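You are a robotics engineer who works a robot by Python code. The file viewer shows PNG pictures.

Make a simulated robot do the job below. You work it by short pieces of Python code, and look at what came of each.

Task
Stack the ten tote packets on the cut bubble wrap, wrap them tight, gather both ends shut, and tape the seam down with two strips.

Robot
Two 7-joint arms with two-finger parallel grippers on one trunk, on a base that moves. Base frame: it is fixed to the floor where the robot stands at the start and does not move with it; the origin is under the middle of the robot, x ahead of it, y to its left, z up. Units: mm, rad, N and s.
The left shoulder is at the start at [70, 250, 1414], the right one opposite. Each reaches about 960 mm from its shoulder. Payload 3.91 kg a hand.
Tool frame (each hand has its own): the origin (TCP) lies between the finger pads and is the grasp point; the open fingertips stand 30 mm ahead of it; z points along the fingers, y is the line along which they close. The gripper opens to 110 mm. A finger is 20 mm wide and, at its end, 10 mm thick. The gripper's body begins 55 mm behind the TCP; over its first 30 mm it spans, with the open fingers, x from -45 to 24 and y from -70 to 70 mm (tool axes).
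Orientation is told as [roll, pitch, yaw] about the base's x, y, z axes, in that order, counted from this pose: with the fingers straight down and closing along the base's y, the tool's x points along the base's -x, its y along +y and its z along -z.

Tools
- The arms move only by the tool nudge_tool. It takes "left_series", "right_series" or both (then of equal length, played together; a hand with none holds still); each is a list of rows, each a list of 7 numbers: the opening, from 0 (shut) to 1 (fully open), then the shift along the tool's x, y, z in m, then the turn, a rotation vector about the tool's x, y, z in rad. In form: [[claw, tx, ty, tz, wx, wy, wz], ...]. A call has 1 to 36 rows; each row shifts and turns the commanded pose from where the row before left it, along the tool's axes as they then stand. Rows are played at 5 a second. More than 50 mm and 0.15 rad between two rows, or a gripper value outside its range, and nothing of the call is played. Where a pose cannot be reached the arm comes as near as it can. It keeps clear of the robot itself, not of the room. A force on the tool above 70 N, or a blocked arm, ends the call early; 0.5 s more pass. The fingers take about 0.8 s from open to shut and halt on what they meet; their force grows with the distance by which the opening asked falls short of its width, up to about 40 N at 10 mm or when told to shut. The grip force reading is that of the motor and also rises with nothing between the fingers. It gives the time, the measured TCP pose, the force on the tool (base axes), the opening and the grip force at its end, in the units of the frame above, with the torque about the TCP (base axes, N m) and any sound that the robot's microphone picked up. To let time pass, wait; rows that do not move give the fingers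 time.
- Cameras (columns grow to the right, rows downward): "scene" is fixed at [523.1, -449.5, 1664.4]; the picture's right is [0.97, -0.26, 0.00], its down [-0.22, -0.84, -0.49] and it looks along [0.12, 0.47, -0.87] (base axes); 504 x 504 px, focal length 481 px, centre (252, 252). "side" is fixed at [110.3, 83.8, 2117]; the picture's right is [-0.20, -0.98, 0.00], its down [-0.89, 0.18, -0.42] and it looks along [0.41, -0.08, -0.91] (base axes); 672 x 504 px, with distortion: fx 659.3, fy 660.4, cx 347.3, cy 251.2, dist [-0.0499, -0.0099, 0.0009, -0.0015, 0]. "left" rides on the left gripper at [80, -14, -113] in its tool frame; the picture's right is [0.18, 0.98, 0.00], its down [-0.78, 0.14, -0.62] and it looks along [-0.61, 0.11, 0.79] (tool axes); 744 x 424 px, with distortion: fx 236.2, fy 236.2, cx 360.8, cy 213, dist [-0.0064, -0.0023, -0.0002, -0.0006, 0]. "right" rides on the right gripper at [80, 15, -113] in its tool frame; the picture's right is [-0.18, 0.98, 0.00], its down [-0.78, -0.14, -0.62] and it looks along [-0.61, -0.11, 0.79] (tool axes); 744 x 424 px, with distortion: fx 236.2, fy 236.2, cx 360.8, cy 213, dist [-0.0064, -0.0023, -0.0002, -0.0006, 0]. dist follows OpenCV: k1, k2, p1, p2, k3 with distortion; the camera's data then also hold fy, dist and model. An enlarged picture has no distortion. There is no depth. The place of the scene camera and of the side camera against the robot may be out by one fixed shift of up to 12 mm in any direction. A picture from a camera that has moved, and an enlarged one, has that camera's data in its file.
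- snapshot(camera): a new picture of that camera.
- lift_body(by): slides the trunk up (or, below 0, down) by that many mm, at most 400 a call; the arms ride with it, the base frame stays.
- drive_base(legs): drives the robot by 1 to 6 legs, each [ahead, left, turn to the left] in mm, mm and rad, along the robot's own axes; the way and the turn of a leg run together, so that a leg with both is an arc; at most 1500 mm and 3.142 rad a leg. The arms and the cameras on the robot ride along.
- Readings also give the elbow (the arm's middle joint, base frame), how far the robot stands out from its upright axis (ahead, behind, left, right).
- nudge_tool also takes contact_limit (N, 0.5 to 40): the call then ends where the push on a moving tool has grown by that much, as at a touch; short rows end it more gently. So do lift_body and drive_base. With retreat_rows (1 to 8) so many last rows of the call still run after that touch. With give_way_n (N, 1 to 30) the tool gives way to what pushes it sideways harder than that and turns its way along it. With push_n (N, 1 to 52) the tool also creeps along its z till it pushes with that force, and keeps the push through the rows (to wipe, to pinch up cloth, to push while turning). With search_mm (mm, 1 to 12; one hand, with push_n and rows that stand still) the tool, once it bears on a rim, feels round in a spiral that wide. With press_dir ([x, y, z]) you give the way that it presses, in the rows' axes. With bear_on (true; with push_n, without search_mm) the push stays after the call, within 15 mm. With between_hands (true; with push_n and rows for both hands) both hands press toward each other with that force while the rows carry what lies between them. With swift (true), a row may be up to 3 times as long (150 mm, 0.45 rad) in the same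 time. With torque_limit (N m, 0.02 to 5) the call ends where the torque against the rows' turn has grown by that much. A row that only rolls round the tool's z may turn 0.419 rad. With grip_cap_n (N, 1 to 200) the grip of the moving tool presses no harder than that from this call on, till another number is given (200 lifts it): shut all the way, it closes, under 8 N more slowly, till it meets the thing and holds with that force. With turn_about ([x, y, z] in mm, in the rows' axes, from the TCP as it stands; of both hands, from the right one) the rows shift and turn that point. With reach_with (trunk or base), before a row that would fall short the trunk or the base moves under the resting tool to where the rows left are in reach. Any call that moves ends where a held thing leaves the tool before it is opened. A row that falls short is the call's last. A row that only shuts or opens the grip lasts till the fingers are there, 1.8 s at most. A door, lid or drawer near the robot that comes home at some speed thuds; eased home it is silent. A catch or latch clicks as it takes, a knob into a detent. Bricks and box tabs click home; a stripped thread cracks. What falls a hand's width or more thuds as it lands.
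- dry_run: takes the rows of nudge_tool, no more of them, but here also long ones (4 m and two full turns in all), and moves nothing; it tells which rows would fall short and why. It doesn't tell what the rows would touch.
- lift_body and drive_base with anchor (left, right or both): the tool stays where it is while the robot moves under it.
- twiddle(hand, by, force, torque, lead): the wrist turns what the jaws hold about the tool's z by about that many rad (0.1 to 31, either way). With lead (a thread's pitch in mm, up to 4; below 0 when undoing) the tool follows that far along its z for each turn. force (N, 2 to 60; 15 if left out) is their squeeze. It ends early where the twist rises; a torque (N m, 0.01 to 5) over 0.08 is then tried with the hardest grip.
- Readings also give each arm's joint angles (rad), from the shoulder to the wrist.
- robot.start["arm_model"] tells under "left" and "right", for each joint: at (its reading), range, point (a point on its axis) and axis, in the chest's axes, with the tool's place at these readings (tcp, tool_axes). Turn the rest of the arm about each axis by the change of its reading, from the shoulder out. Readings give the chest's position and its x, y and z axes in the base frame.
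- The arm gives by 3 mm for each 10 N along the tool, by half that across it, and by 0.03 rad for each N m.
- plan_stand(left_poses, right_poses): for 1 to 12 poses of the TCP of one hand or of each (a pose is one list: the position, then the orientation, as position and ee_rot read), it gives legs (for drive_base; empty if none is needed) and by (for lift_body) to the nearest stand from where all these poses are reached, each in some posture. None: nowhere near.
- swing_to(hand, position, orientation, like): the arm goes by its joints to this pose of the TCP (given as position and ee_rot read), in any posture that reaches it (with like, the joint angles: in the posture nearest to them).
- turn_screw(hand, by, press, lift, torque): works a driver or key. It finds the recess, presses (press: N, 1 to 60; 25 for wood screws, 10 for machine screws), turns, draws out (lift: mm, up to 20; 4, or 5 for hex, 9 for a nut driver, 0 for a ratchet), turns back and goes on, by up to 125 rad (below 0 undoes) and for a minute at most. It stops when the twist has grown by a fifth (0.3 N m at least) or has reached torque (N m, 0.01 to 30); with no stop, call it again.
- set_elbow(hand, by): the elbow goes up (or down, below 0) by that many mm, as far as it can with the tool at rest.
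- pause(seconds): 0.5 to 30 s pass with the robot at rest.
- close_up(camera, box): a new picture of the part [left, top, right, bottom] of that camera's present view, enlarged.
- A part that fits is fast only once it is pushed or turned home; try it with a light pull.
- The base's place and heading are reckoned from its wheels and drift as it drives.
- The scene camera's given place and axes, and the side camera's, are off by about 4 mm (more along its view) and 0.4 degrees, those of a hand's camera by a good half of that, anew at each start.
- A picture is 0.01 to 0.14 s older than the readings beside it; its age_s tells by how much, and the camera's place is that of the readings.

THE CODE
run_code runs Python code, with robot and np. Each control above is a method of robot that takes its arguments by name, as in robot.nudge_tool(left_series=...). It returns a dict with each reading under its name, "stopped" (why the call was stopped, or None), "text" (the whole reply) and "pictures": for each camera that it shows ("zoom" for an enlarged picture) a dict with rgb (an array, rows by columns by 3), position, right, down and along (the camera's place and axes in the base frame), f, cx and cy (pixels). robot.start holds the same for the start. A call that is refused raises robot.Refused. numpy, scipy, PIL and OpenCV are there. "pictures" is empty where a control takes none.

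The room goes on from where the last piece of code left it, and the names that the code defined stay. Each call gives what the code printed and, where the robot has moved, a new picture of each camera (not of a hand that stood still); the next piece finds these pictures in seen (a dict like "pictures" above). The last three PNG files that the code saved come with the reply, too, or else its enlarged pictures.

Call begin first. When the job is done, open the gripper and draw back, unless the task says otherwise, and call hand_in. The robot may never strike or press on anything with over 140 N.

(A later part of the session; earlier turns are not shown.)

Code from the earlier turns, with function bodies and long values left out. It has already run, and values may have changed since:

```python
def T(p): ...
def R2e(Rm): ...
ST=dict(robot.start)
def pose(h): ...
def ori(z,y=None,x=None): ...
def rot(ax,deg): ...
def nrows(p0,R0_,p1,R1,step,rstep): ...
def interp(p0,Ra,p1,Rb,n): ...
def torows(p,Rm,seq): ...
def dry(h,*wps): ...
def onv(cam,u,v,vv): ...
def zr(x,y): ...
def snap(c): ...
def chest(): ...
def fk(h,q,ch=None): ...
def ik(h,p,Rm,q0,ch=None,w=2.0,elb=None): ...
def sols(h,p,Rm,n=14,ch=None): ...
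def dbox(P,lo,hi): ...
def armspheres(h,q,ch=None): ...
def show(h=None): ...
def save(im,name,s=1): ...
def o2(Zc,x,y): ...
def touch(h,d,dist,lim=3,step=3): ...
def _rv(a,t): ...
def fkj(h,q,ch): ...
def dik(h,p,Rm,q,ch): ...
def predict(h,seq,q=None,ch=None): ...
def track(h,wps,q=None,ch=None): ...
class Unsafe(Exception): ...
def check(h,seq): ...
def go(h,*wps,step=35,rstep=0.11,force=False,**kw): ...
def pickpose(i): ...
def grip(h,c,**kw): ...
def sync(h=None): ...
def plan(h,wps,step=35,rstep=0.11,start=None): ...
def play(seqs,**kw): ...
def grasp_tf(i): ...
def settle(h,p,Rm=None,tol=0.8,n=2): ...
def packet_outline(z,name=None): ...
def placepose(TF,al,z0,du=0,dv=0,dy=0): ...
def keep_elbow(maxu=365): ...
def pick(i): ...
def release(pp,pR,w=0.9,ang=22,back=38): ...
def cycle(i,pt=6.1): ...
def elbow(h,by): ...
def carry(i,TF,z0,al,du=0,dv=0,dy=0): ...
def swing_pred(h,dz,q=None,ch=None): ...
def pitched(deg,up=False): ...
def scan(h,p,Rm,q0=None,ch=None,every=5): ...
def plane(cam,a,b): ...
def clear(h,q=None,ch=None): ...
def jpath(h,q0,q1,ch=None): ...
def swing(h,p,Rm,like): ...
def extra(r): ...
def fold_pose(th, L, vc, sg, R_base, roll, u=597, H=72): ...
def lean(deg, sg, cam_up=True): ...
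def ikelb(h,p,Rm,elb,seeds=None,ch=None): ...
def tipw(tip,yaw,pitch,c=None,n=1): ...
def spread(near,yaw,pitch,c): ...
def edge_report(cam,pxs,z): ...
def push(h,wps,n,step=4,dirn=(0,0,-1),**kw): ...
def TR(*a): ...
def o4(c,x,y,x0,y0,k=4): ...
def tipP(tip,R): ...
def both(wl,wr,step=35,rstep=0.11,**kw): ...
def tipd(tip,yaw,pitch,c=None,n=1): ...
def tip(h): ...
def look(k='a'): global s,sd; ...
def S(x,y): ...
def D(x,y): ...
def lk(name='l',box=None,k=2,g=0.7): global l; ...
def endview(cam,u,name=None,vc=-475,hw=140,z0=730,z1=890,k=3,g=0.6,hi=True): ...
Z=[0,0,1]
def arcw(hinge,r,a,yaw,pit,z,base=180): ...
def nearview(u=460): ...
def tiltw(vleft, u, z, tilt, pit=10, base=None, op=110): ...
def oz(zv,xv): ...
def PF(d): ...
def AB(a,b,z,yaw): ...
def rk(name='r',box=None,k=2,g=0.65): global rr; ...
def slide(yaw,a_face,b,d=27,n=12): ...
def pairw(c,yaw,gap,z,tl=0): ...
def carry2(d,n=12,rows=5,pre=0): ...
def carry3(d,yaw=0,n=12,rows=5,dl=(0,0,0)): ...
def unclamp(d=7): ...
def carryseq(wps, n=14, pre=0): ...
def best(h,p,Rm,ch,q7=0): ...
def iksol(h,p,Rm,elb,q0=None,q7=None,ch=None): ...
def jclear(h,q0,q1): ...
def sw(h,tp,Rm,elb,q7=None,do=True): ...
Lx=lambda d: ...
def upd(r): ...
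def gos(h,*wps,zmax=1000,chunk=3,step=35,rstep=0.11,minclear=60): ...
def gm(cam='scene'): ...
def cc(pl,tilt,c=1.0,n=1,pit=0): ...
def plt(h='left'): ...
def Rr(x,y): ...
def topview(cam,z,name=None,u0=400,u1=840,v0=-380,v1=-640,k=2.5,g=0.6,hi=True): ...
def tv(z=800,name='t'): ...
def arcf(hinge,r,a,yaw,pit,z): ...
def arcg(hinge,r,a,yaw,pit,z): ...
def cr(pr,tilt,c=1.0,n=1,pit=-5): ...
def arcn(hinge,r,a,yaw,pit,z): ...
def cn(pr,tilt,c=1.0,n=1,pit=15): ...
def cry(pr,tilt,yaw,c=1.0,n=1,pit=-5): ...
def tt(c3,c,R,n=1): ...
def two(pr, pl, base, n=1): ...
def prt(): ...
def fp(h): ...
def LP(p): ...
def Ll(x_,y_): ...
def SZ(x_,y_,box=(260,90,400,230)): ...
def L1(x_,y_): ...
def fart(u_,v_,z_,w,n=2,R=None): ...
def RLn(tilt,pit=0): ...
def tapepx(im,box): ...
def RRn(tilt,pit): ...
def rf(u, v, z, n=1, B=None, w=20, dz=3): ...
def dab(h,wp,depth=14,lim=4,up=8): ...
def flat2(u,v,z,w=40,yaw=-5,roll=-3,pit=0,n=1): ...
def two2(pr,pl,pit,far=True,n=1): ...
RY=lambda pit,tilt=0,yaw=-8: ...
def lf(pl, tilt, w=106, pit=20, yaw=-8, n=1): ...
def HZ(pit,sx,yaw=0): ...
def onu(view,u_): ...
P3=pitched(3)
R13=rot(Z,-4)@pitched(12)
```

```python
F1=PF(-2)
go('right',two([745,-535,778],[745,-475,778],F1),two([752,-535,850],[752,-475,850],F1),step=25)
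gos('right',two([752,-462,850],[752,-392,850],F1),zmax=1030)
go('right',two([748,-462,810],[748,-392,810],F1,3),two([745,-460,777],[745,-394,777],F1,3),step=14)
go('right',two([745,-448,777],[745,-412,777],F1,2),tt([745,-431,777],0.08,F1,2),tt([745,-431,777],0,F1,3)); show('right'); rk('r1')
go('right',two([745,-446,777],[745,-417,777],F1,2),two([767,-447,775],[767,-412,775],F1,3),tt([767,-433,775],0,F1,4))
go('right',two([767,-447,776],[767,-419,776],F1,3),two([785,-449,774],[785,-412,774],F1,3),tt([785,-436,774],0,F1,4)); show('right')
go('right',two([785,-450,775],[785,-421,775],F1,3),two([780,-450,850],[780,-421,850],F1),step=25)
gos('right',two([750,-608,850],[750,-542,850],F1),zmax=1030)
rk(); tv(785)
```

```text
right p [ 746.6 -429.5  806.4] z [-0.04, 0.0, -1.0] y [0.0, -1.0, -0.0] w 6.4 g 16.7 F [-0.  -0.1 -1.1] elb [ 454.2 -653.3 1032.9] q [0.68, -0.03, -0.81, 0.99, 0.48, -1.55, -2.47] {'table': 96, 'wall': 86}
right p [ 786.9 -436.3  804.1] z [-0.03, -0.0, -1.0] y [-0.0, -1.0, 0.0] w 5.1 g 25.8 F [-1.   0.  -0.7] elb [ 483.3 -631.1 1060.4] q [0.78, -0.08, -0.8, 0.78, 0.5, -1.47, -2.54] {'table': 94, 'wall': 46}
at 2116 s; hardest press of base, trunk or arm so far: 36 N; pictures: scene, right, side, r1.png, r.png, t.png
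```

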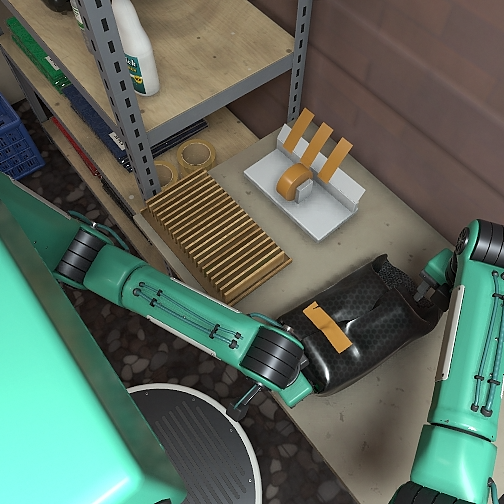

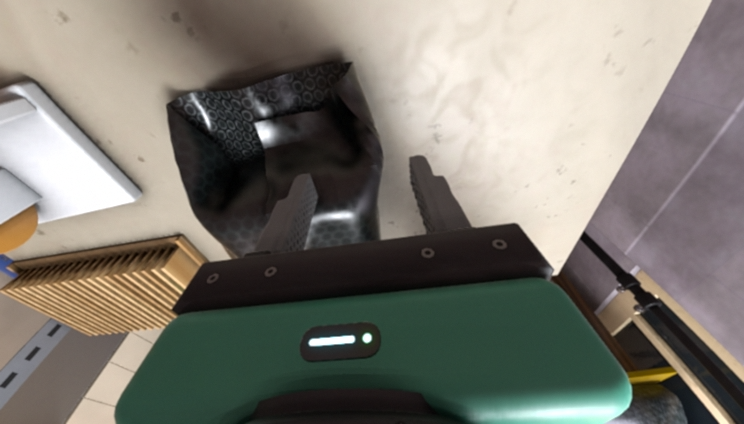

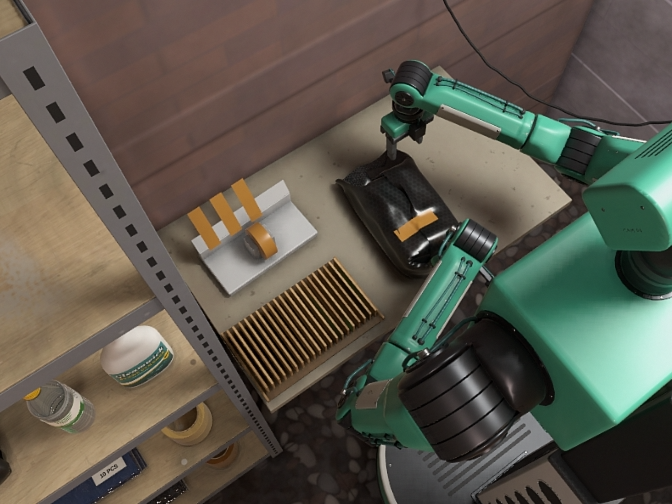

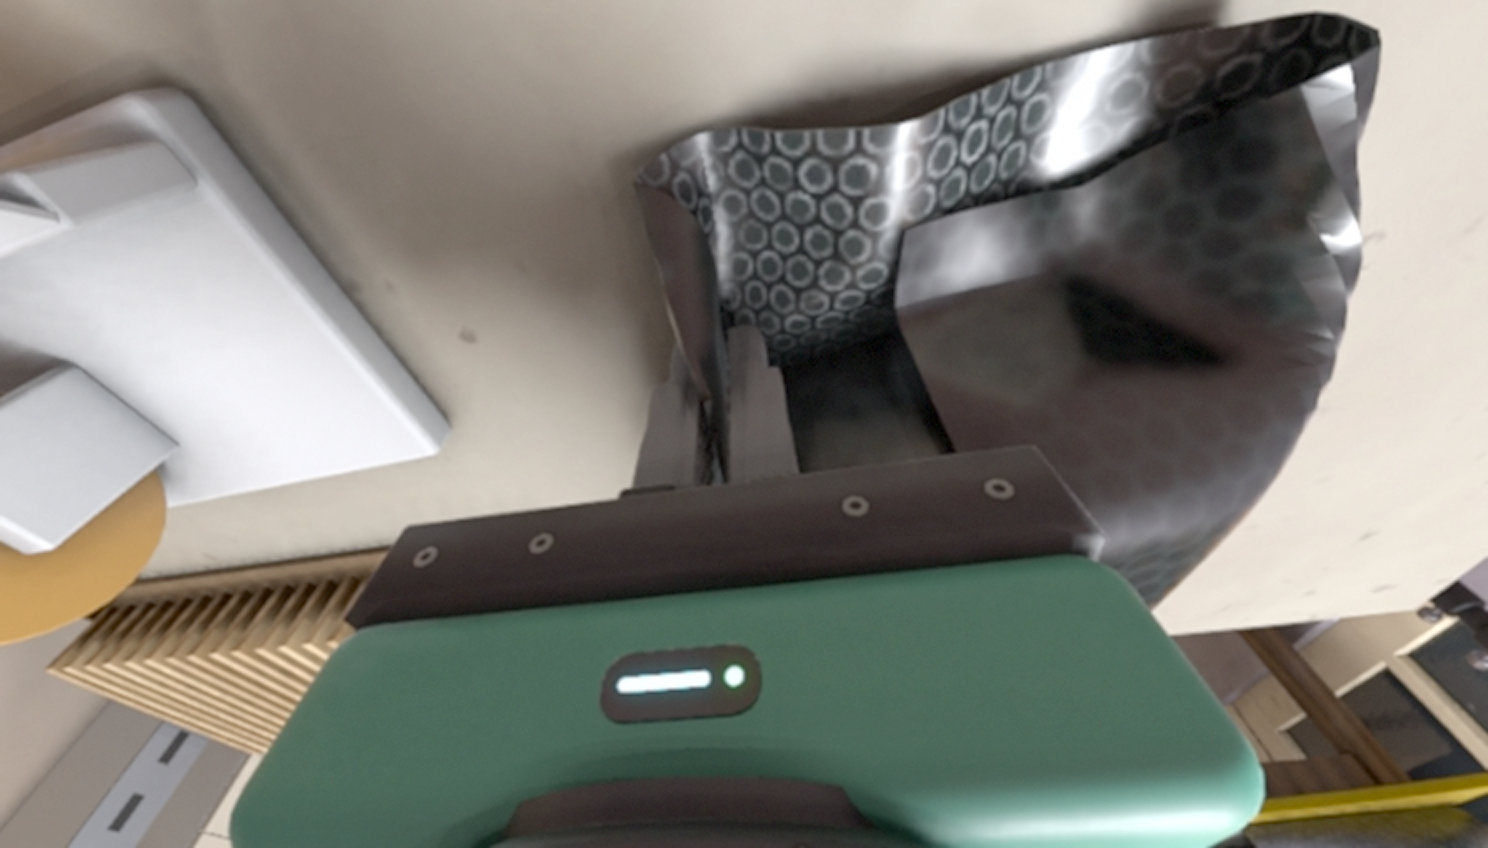

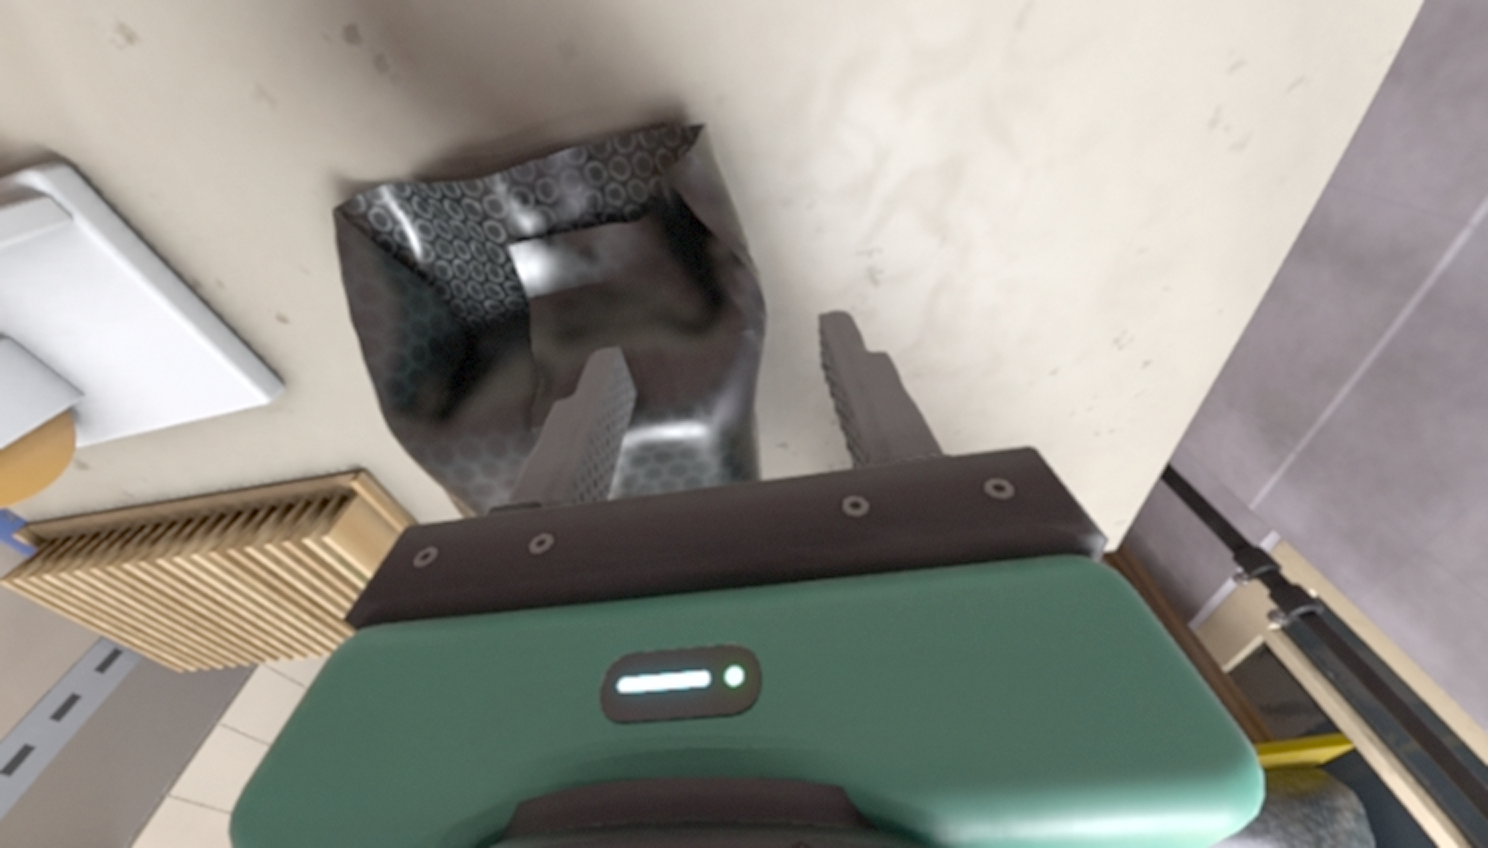

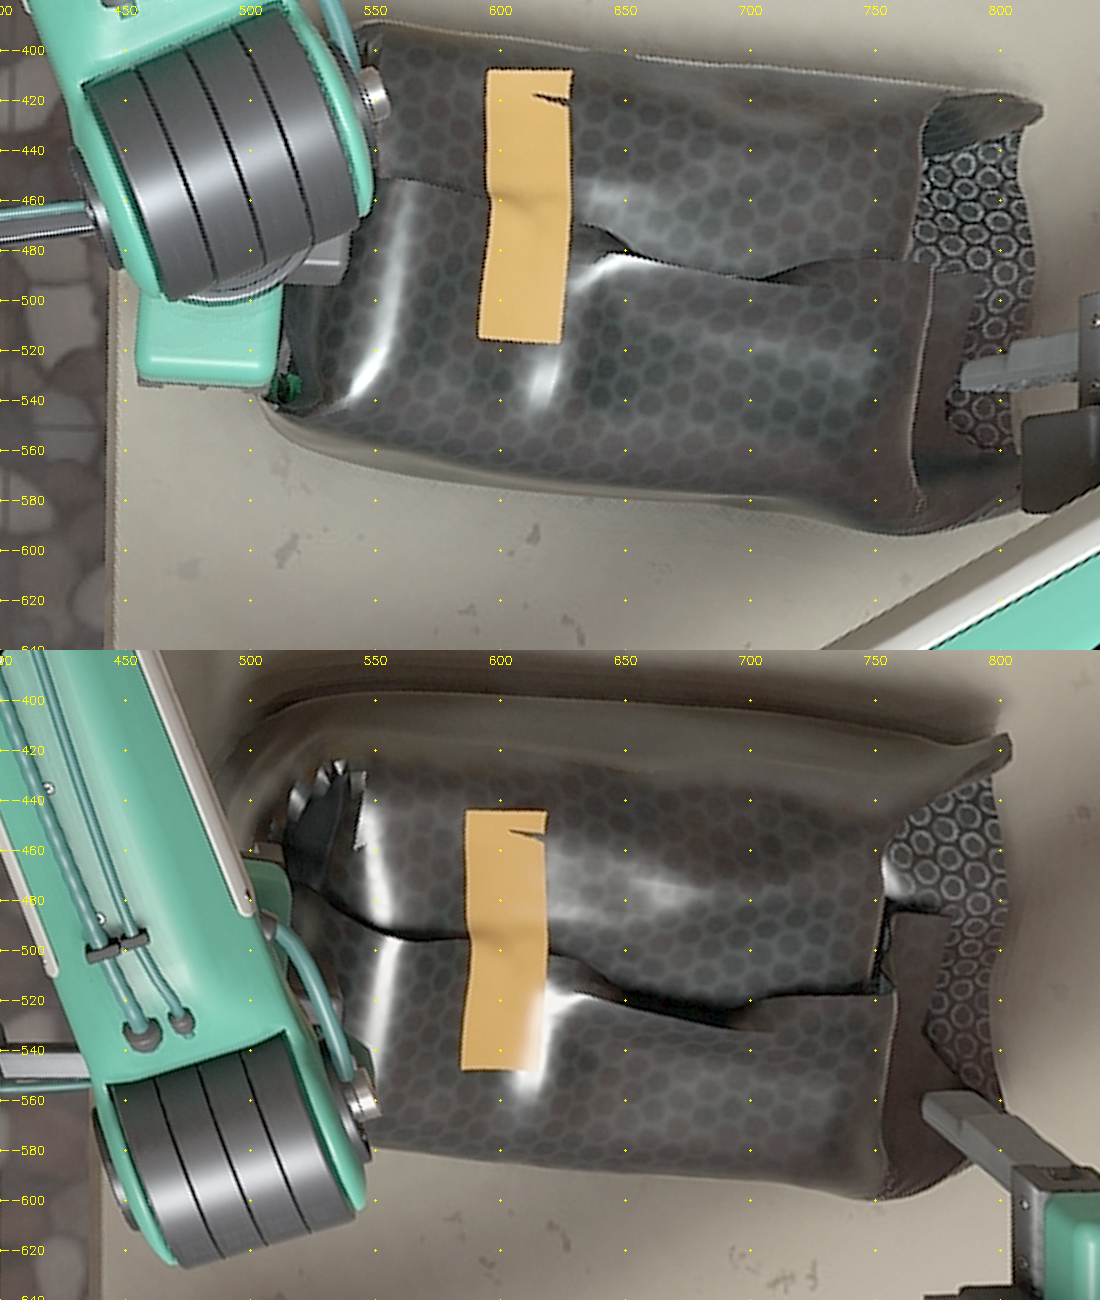

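```python
go('right',two([746,-608,810],[746,-542,810],F1,3),two([743,-608,777],[743,-544,777],F1,3),step=14)
go('right',two([743,-596,777],[743,-560,777],F1,2),tt([743,-577,777],0.08,F1,2),tt([743,-577,777],0,F1,3))
go('right',two([743,-592,777],[743,-562,777],F1,2),two([765,-596,775],[765,-560,775],F1,3),tt([765,-575,775],0,F1,4))
go('right',two([765,-592,776],[765,-562,776],F1,3),two([772,-594,845],[772,-564,845],F1),step=25)
def rg(pr,tilt,yaw=0,w=110,pit=-4,n=1):
    d=rot(Z,yaw)@np.array([0,np.cos(np.radians(tilt)),np.sin(np.radians(tilt))])*w
    return two2(pr,np.array(pr)+d,pit,True,n)
gos('right',rg([786,-605,830],23,n=4),rg([786,-603,772],23),zmax=1030)
go('right',rg([786,-570,772],23,n=3),rg([781,-543,772],24,n=3),rg([774,-522,772],24,n=3),step=12)
rk('r1')
go('right',rg([773,-521,771],12,-4,n=2),rg([773,-521,768],0,-6,n=3),step=15)
show('right'); print(fp('right'))
rk(); look('a')
```

```text
right p [ 780.3 -465.9  797.6] z [-0.07, 0.01, -1.0] y [-0.1, -0.99, -0.0] w 109.6 g 0.0 F [ 1.  -0.8  1.4] elb [ 473.9 -651.9 1053.6] q [0.75, -0.03, -0.75, 0.83, 0.51, -1.5, -2.49] {'table': 88, 'wall': 49}
(array([ 772.5, -520.1,  767.5]), array([ 783.9, -411.1,  767.9]))
at 2155 s; hardest press of base, trunk or arm so far: 36 N; pictures: scene, right, side, r1.png, r.png, a.png
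```

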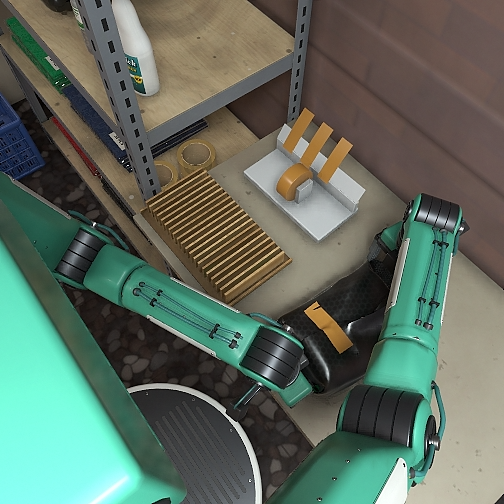

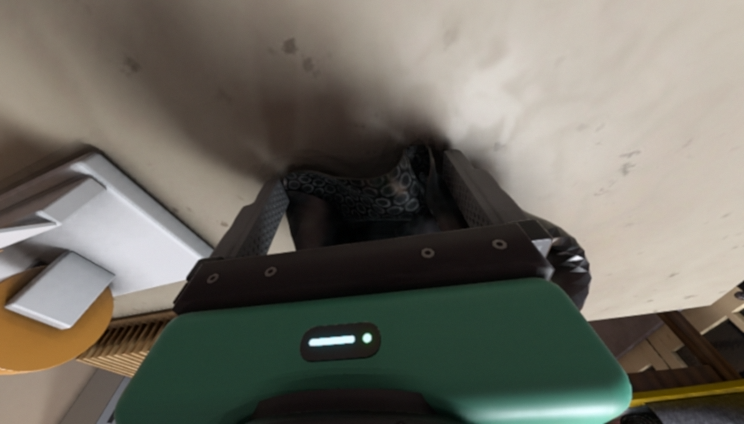

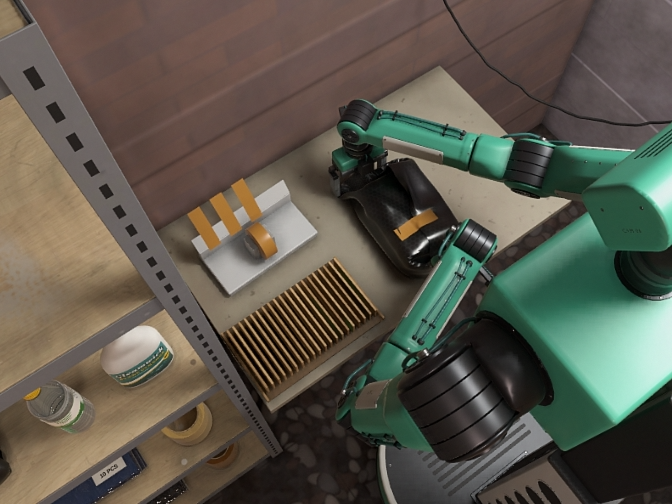

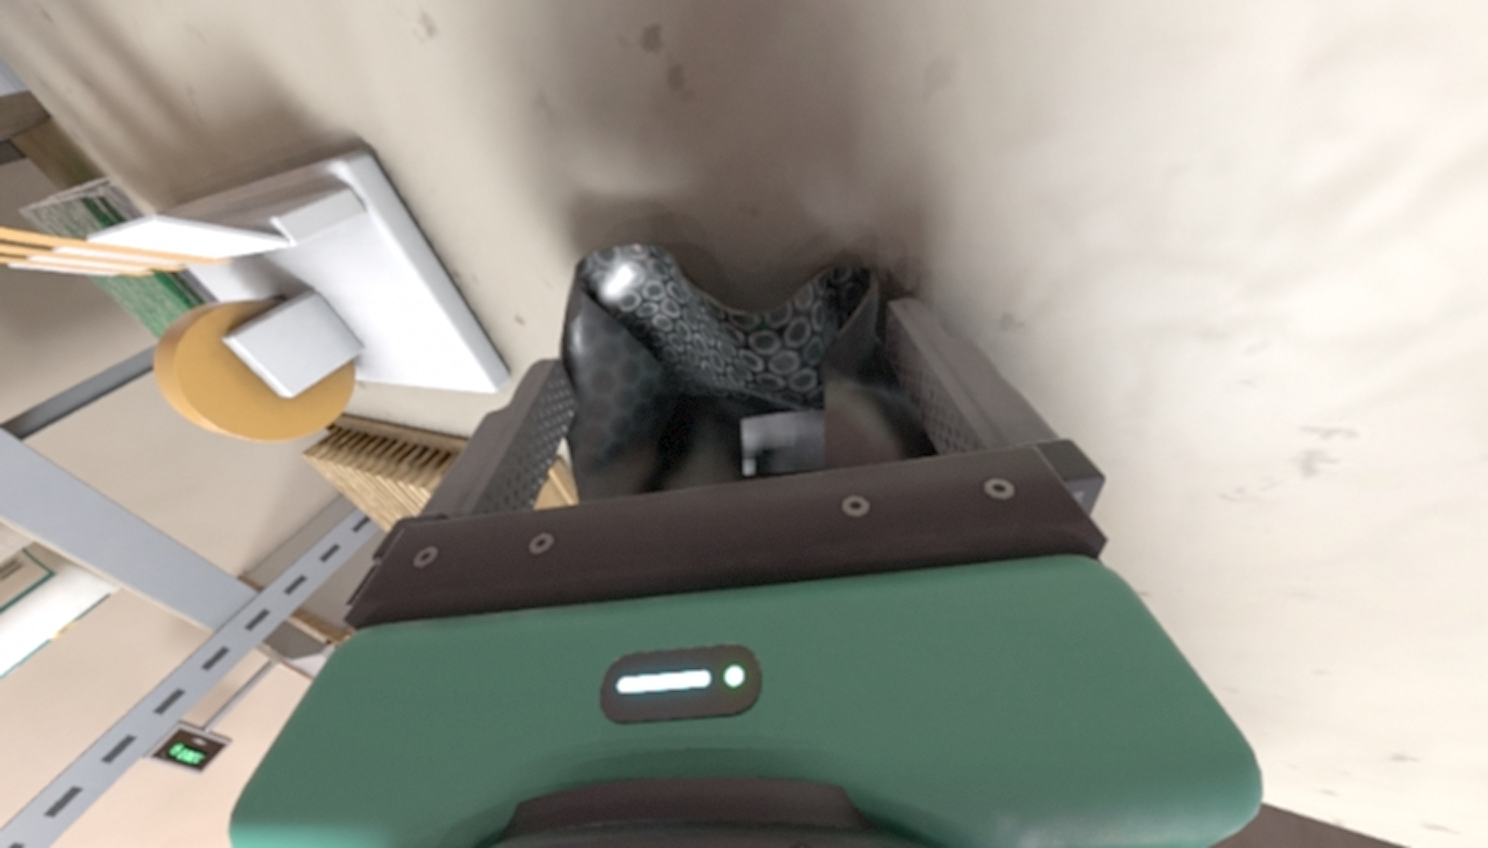

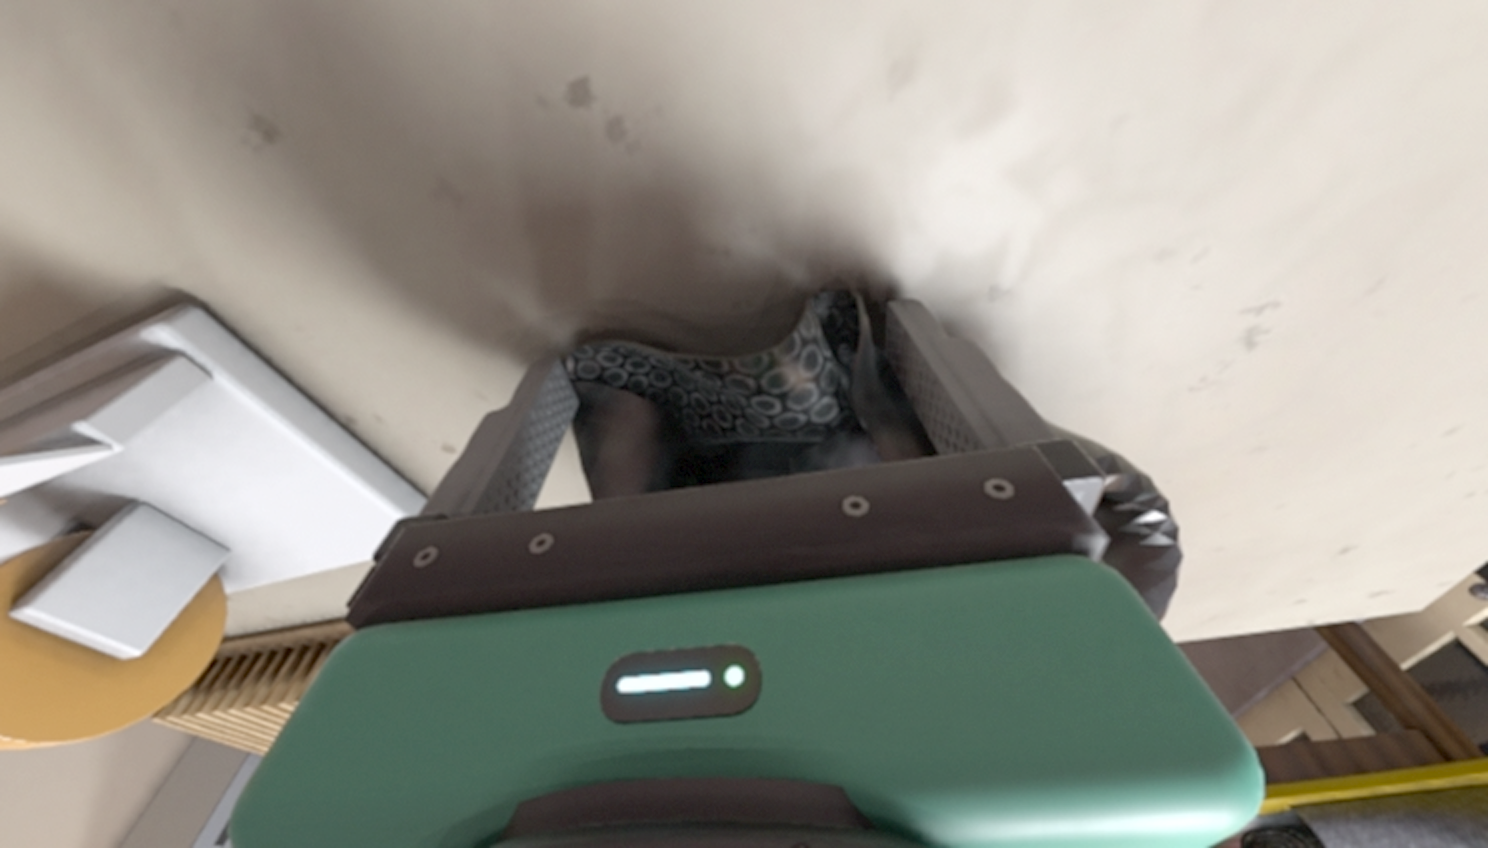

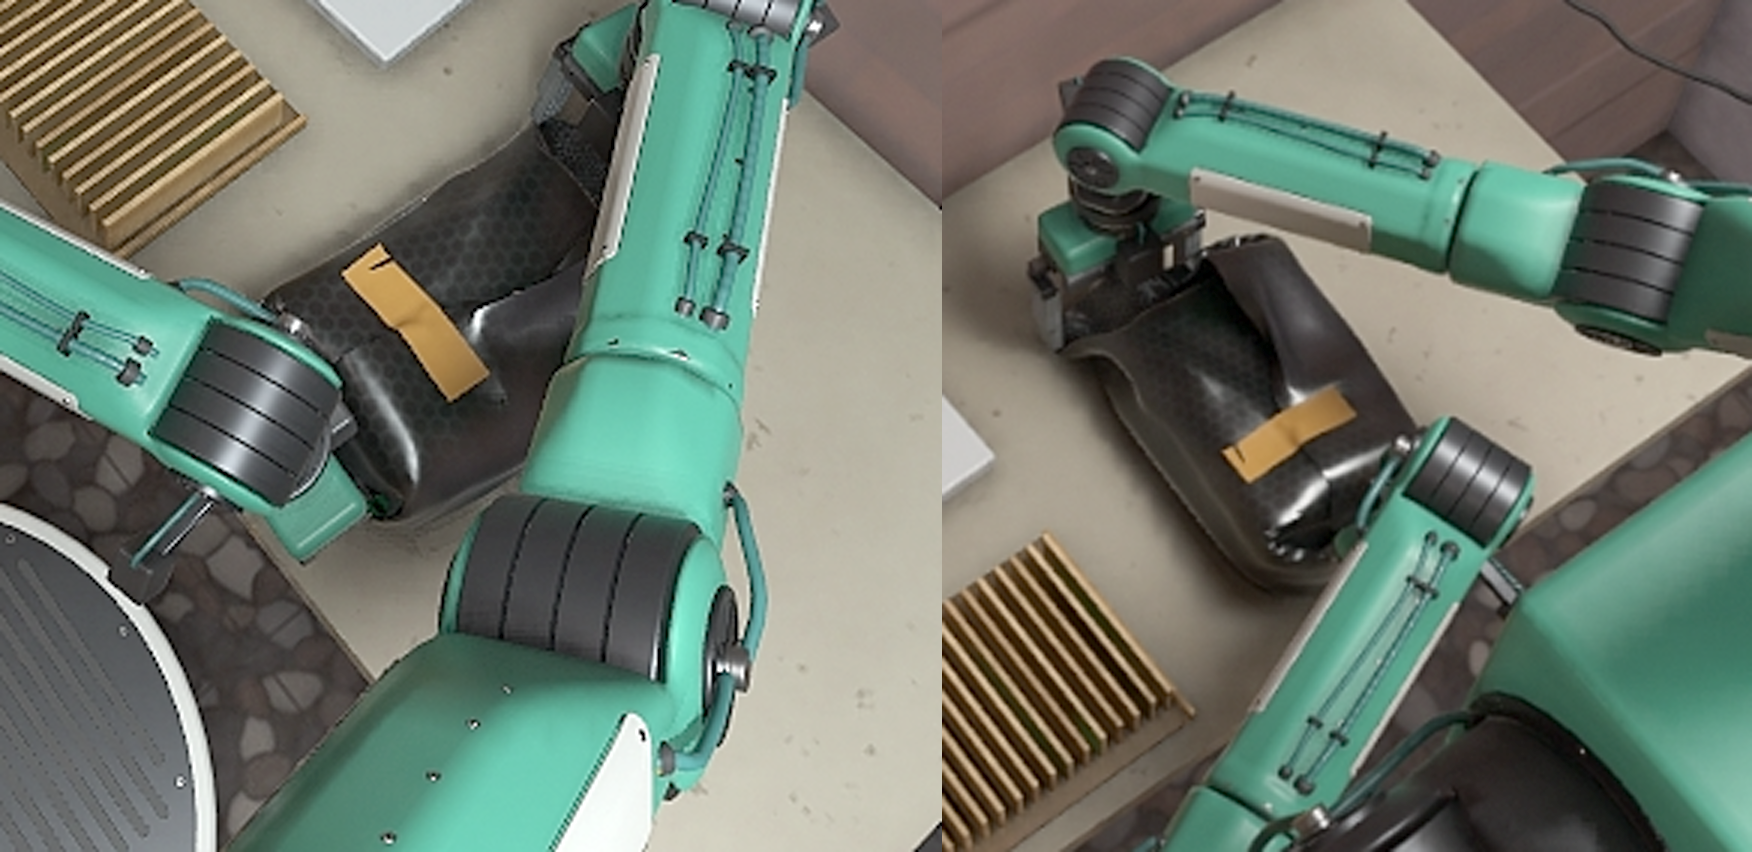

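```python
go('right',rg([773,-521,771],14,-6,n=2),rg([769,-509,771],16,-7,n=2),rg([769,-508,768],0,-7,n=3),step=15)
print(fp('right'),T(ST['right_force'])); rk('r1')
go('right',two2([769,-510,768],[781,-432,768],-4,True,3),two2([767,-513,768],[774,-462,768],-5,True,3),two2([762,-514,768],[764,-486,768],-6,True,3),step=12)
RF=rot(Z,-4)@PF(-7)
go('right',tt([759,-503,768],0.12,RF,2),tt([758,-503,768],0,RF,4))
show(); rk(); look('a')
```

```text
(array([ 769.9, -505.3,  768.3]), array([ 783. , -396.5,  768.4])) [-0.4 -1.3  0.3]
left p [ 480.8 -490.4  797.8] z [0.2, -0.02, -0.98] y [0.07, 1.0, -0.0] w 7.9 g 12.4 F [-0.5 -0.2  1.7] elb [ 302.2 -145.3  949.4] q [0.25, 0.13, -1.17, 1.74, 0.1, -1.62, 1.12] {'table': 85}
right p [ 763.4 -504.6  798.2] z [-0.12, 0.01, -0.99] y [-0.07, -1.0, -0.0] w 9.9 g 26.0 F [ 0.3  0.4 -0.3] elb [ 460.9 -684.5 1039.5] q [0.71, 0.05, -0.75, 0.93, 0.56, -1.58, -2.54] {'table': 88, 'wall': 60}
at 2160 s; hardest press of base, trunk or arm so far: 36 N; pictures: scene, right, side, r1.png, r.png, a.png
```

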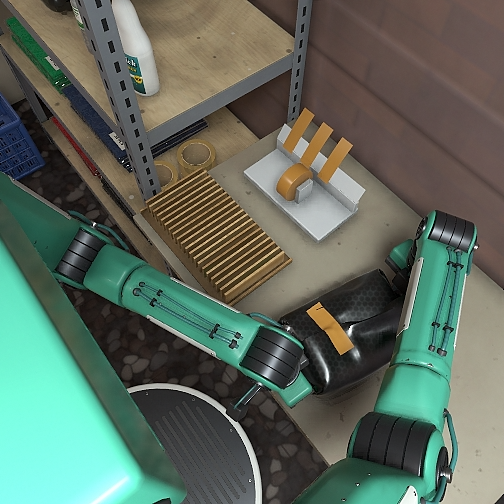

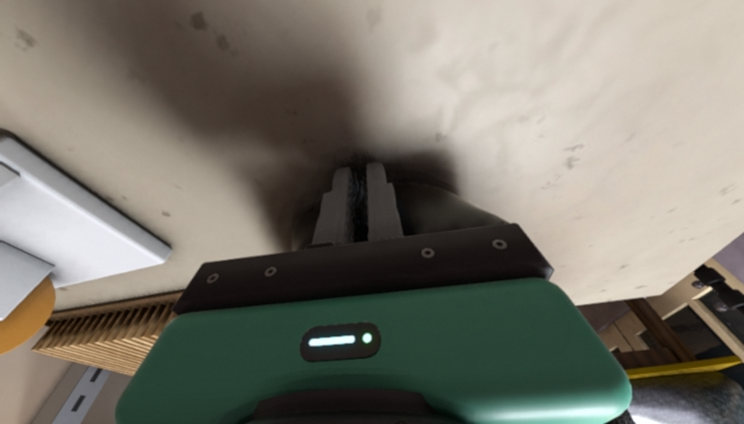

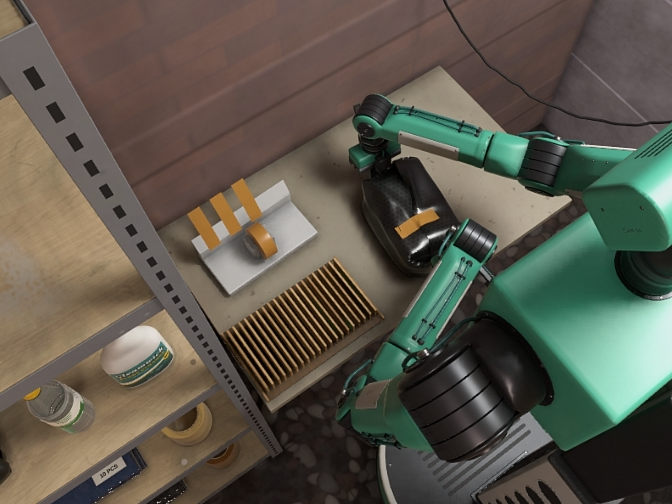

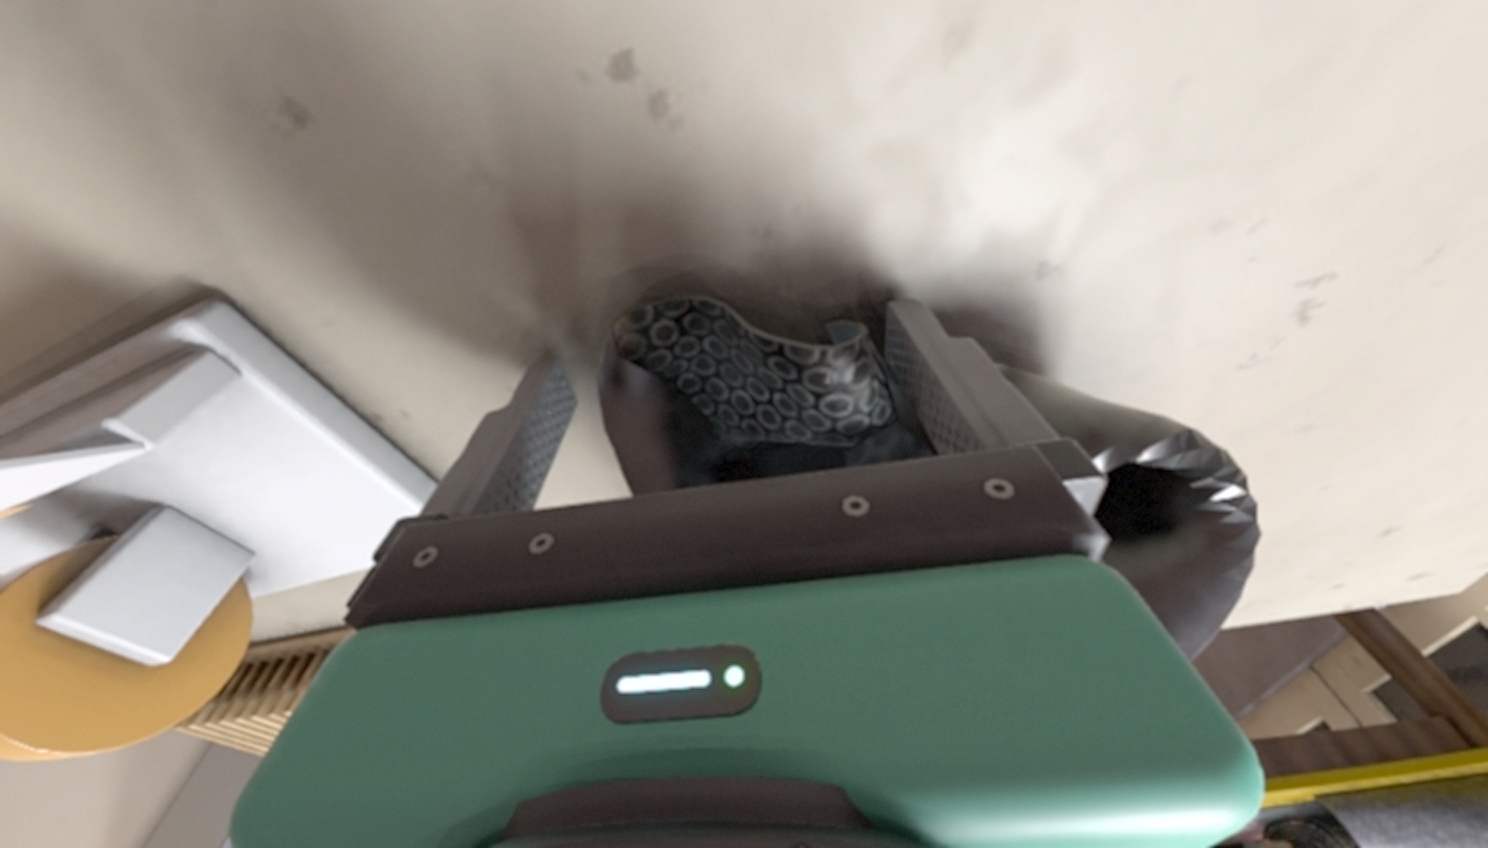

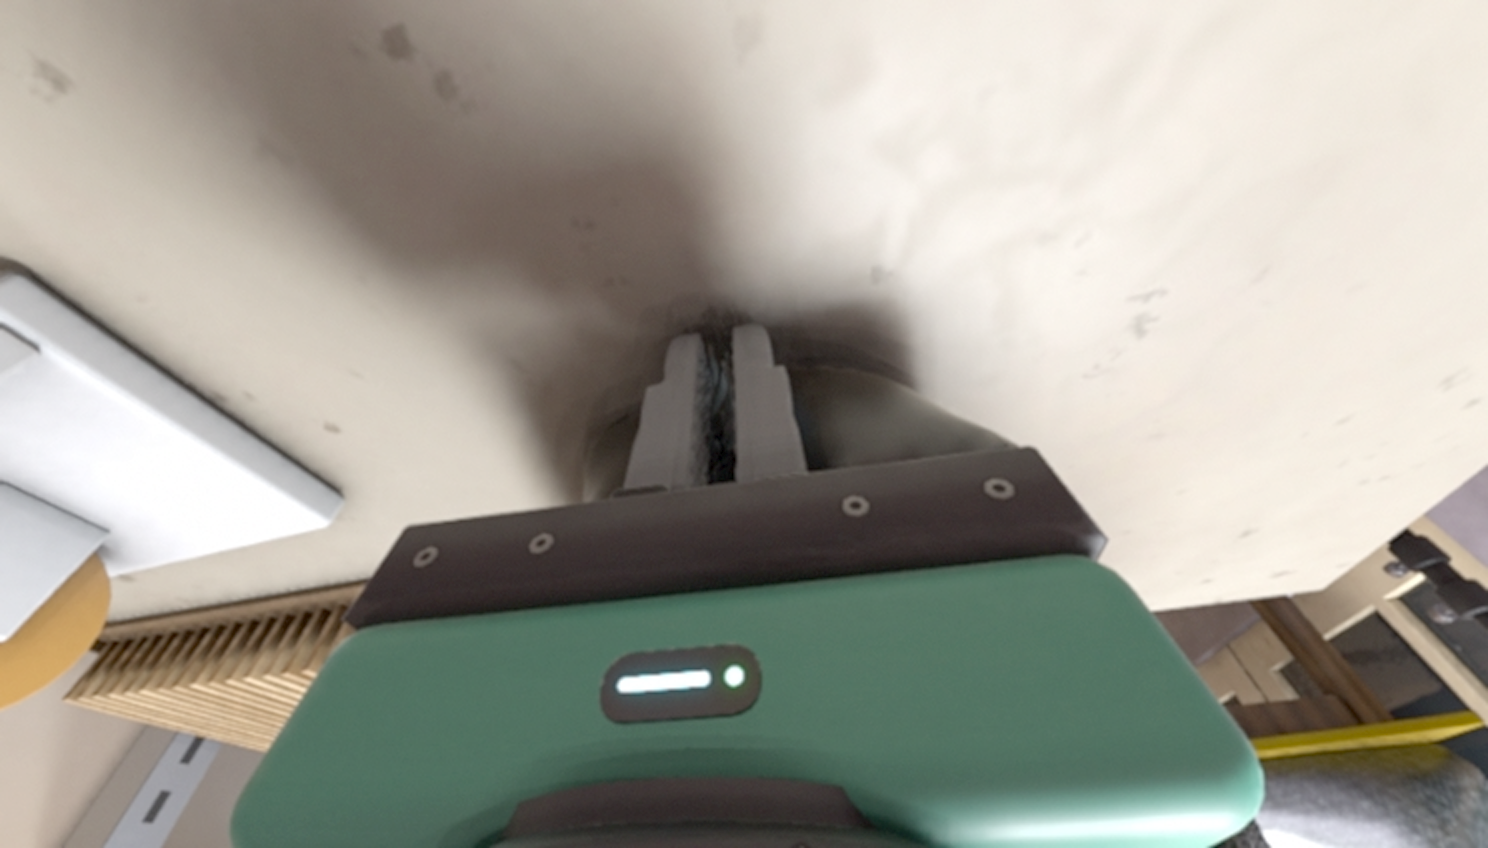

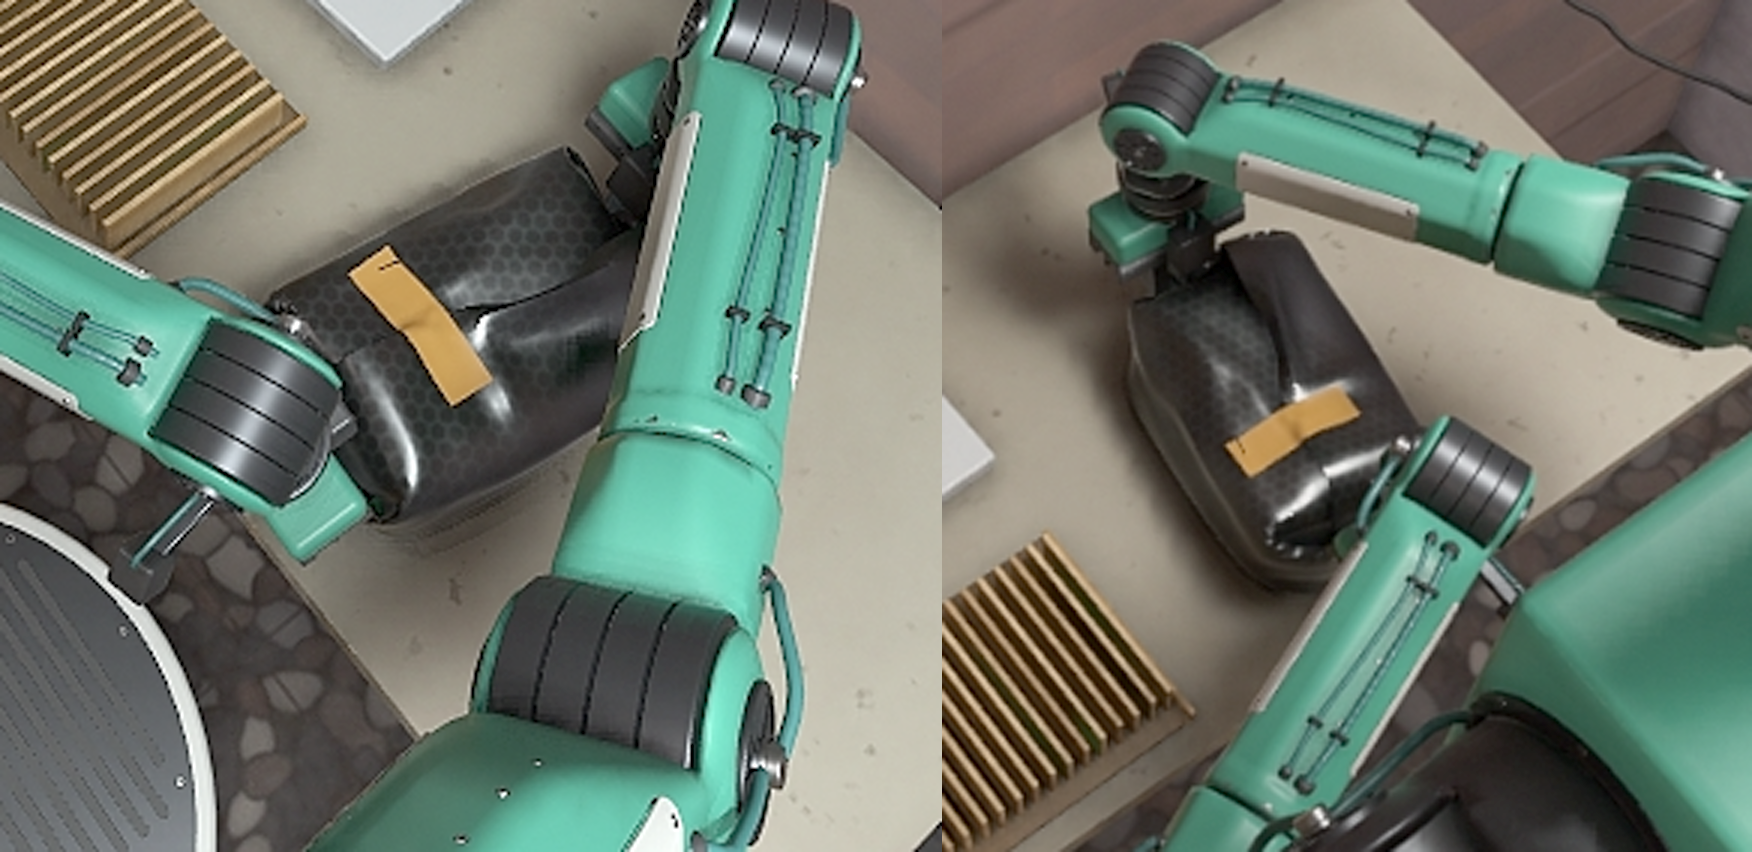

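```python
grip('left',0); grip('right',0)
R8=rot(Z,-4)@pitched(6); RF=rot(Z,-4)@PF(-3)
for ul,ur in ((492,752),(496,747)):
    both([tt([ul,-492,768],0,R8,3)],[tt([ur,-503,768],0,RF,3)],step=3)
    print(tip('left'),T(ST['left_force']),ST['left_width'],tip('right'),T(ST['right_force']),ST['right_width'])
    if abs(T(ST['left_force'])[0])>4: break
both([tt([ul-2,-492,768],0.16,R8,4),tt([ul-8,-492,768],0.3,R8,4),tt([450,-490,769],0.4,R8,6)],[tt([ur+2,-503,768],0.16,RF,4),tt([ur+8,-503,768],0.3,RF,4),tt([792,-505,769],0.4,RF,6)],step=10)
both([tt([440,-490,830],0.4,R8)],[tt([792,-505,830],0.4,RF)],step=20)
lk(); rk(); look('a')
```

```text
[ 490.2 -490.8  768.1] [-1.  -0.3  1.8] 7.9 [ 752.6 -504.   767.9] [ 2.8 -0.2 -0.2] 9.9
[ 494.6 -491.8  767.2] [-5.6  0.3  3.3] 7.9 [ 749.5 -501.7  768. ] [ 5.5 -1.1  1.5] 9.9
at 2168 s; hardest press of base, trunk or arm so far: 36 N; pictures: scene, right, left, side, l.png, r.png, a.png
```

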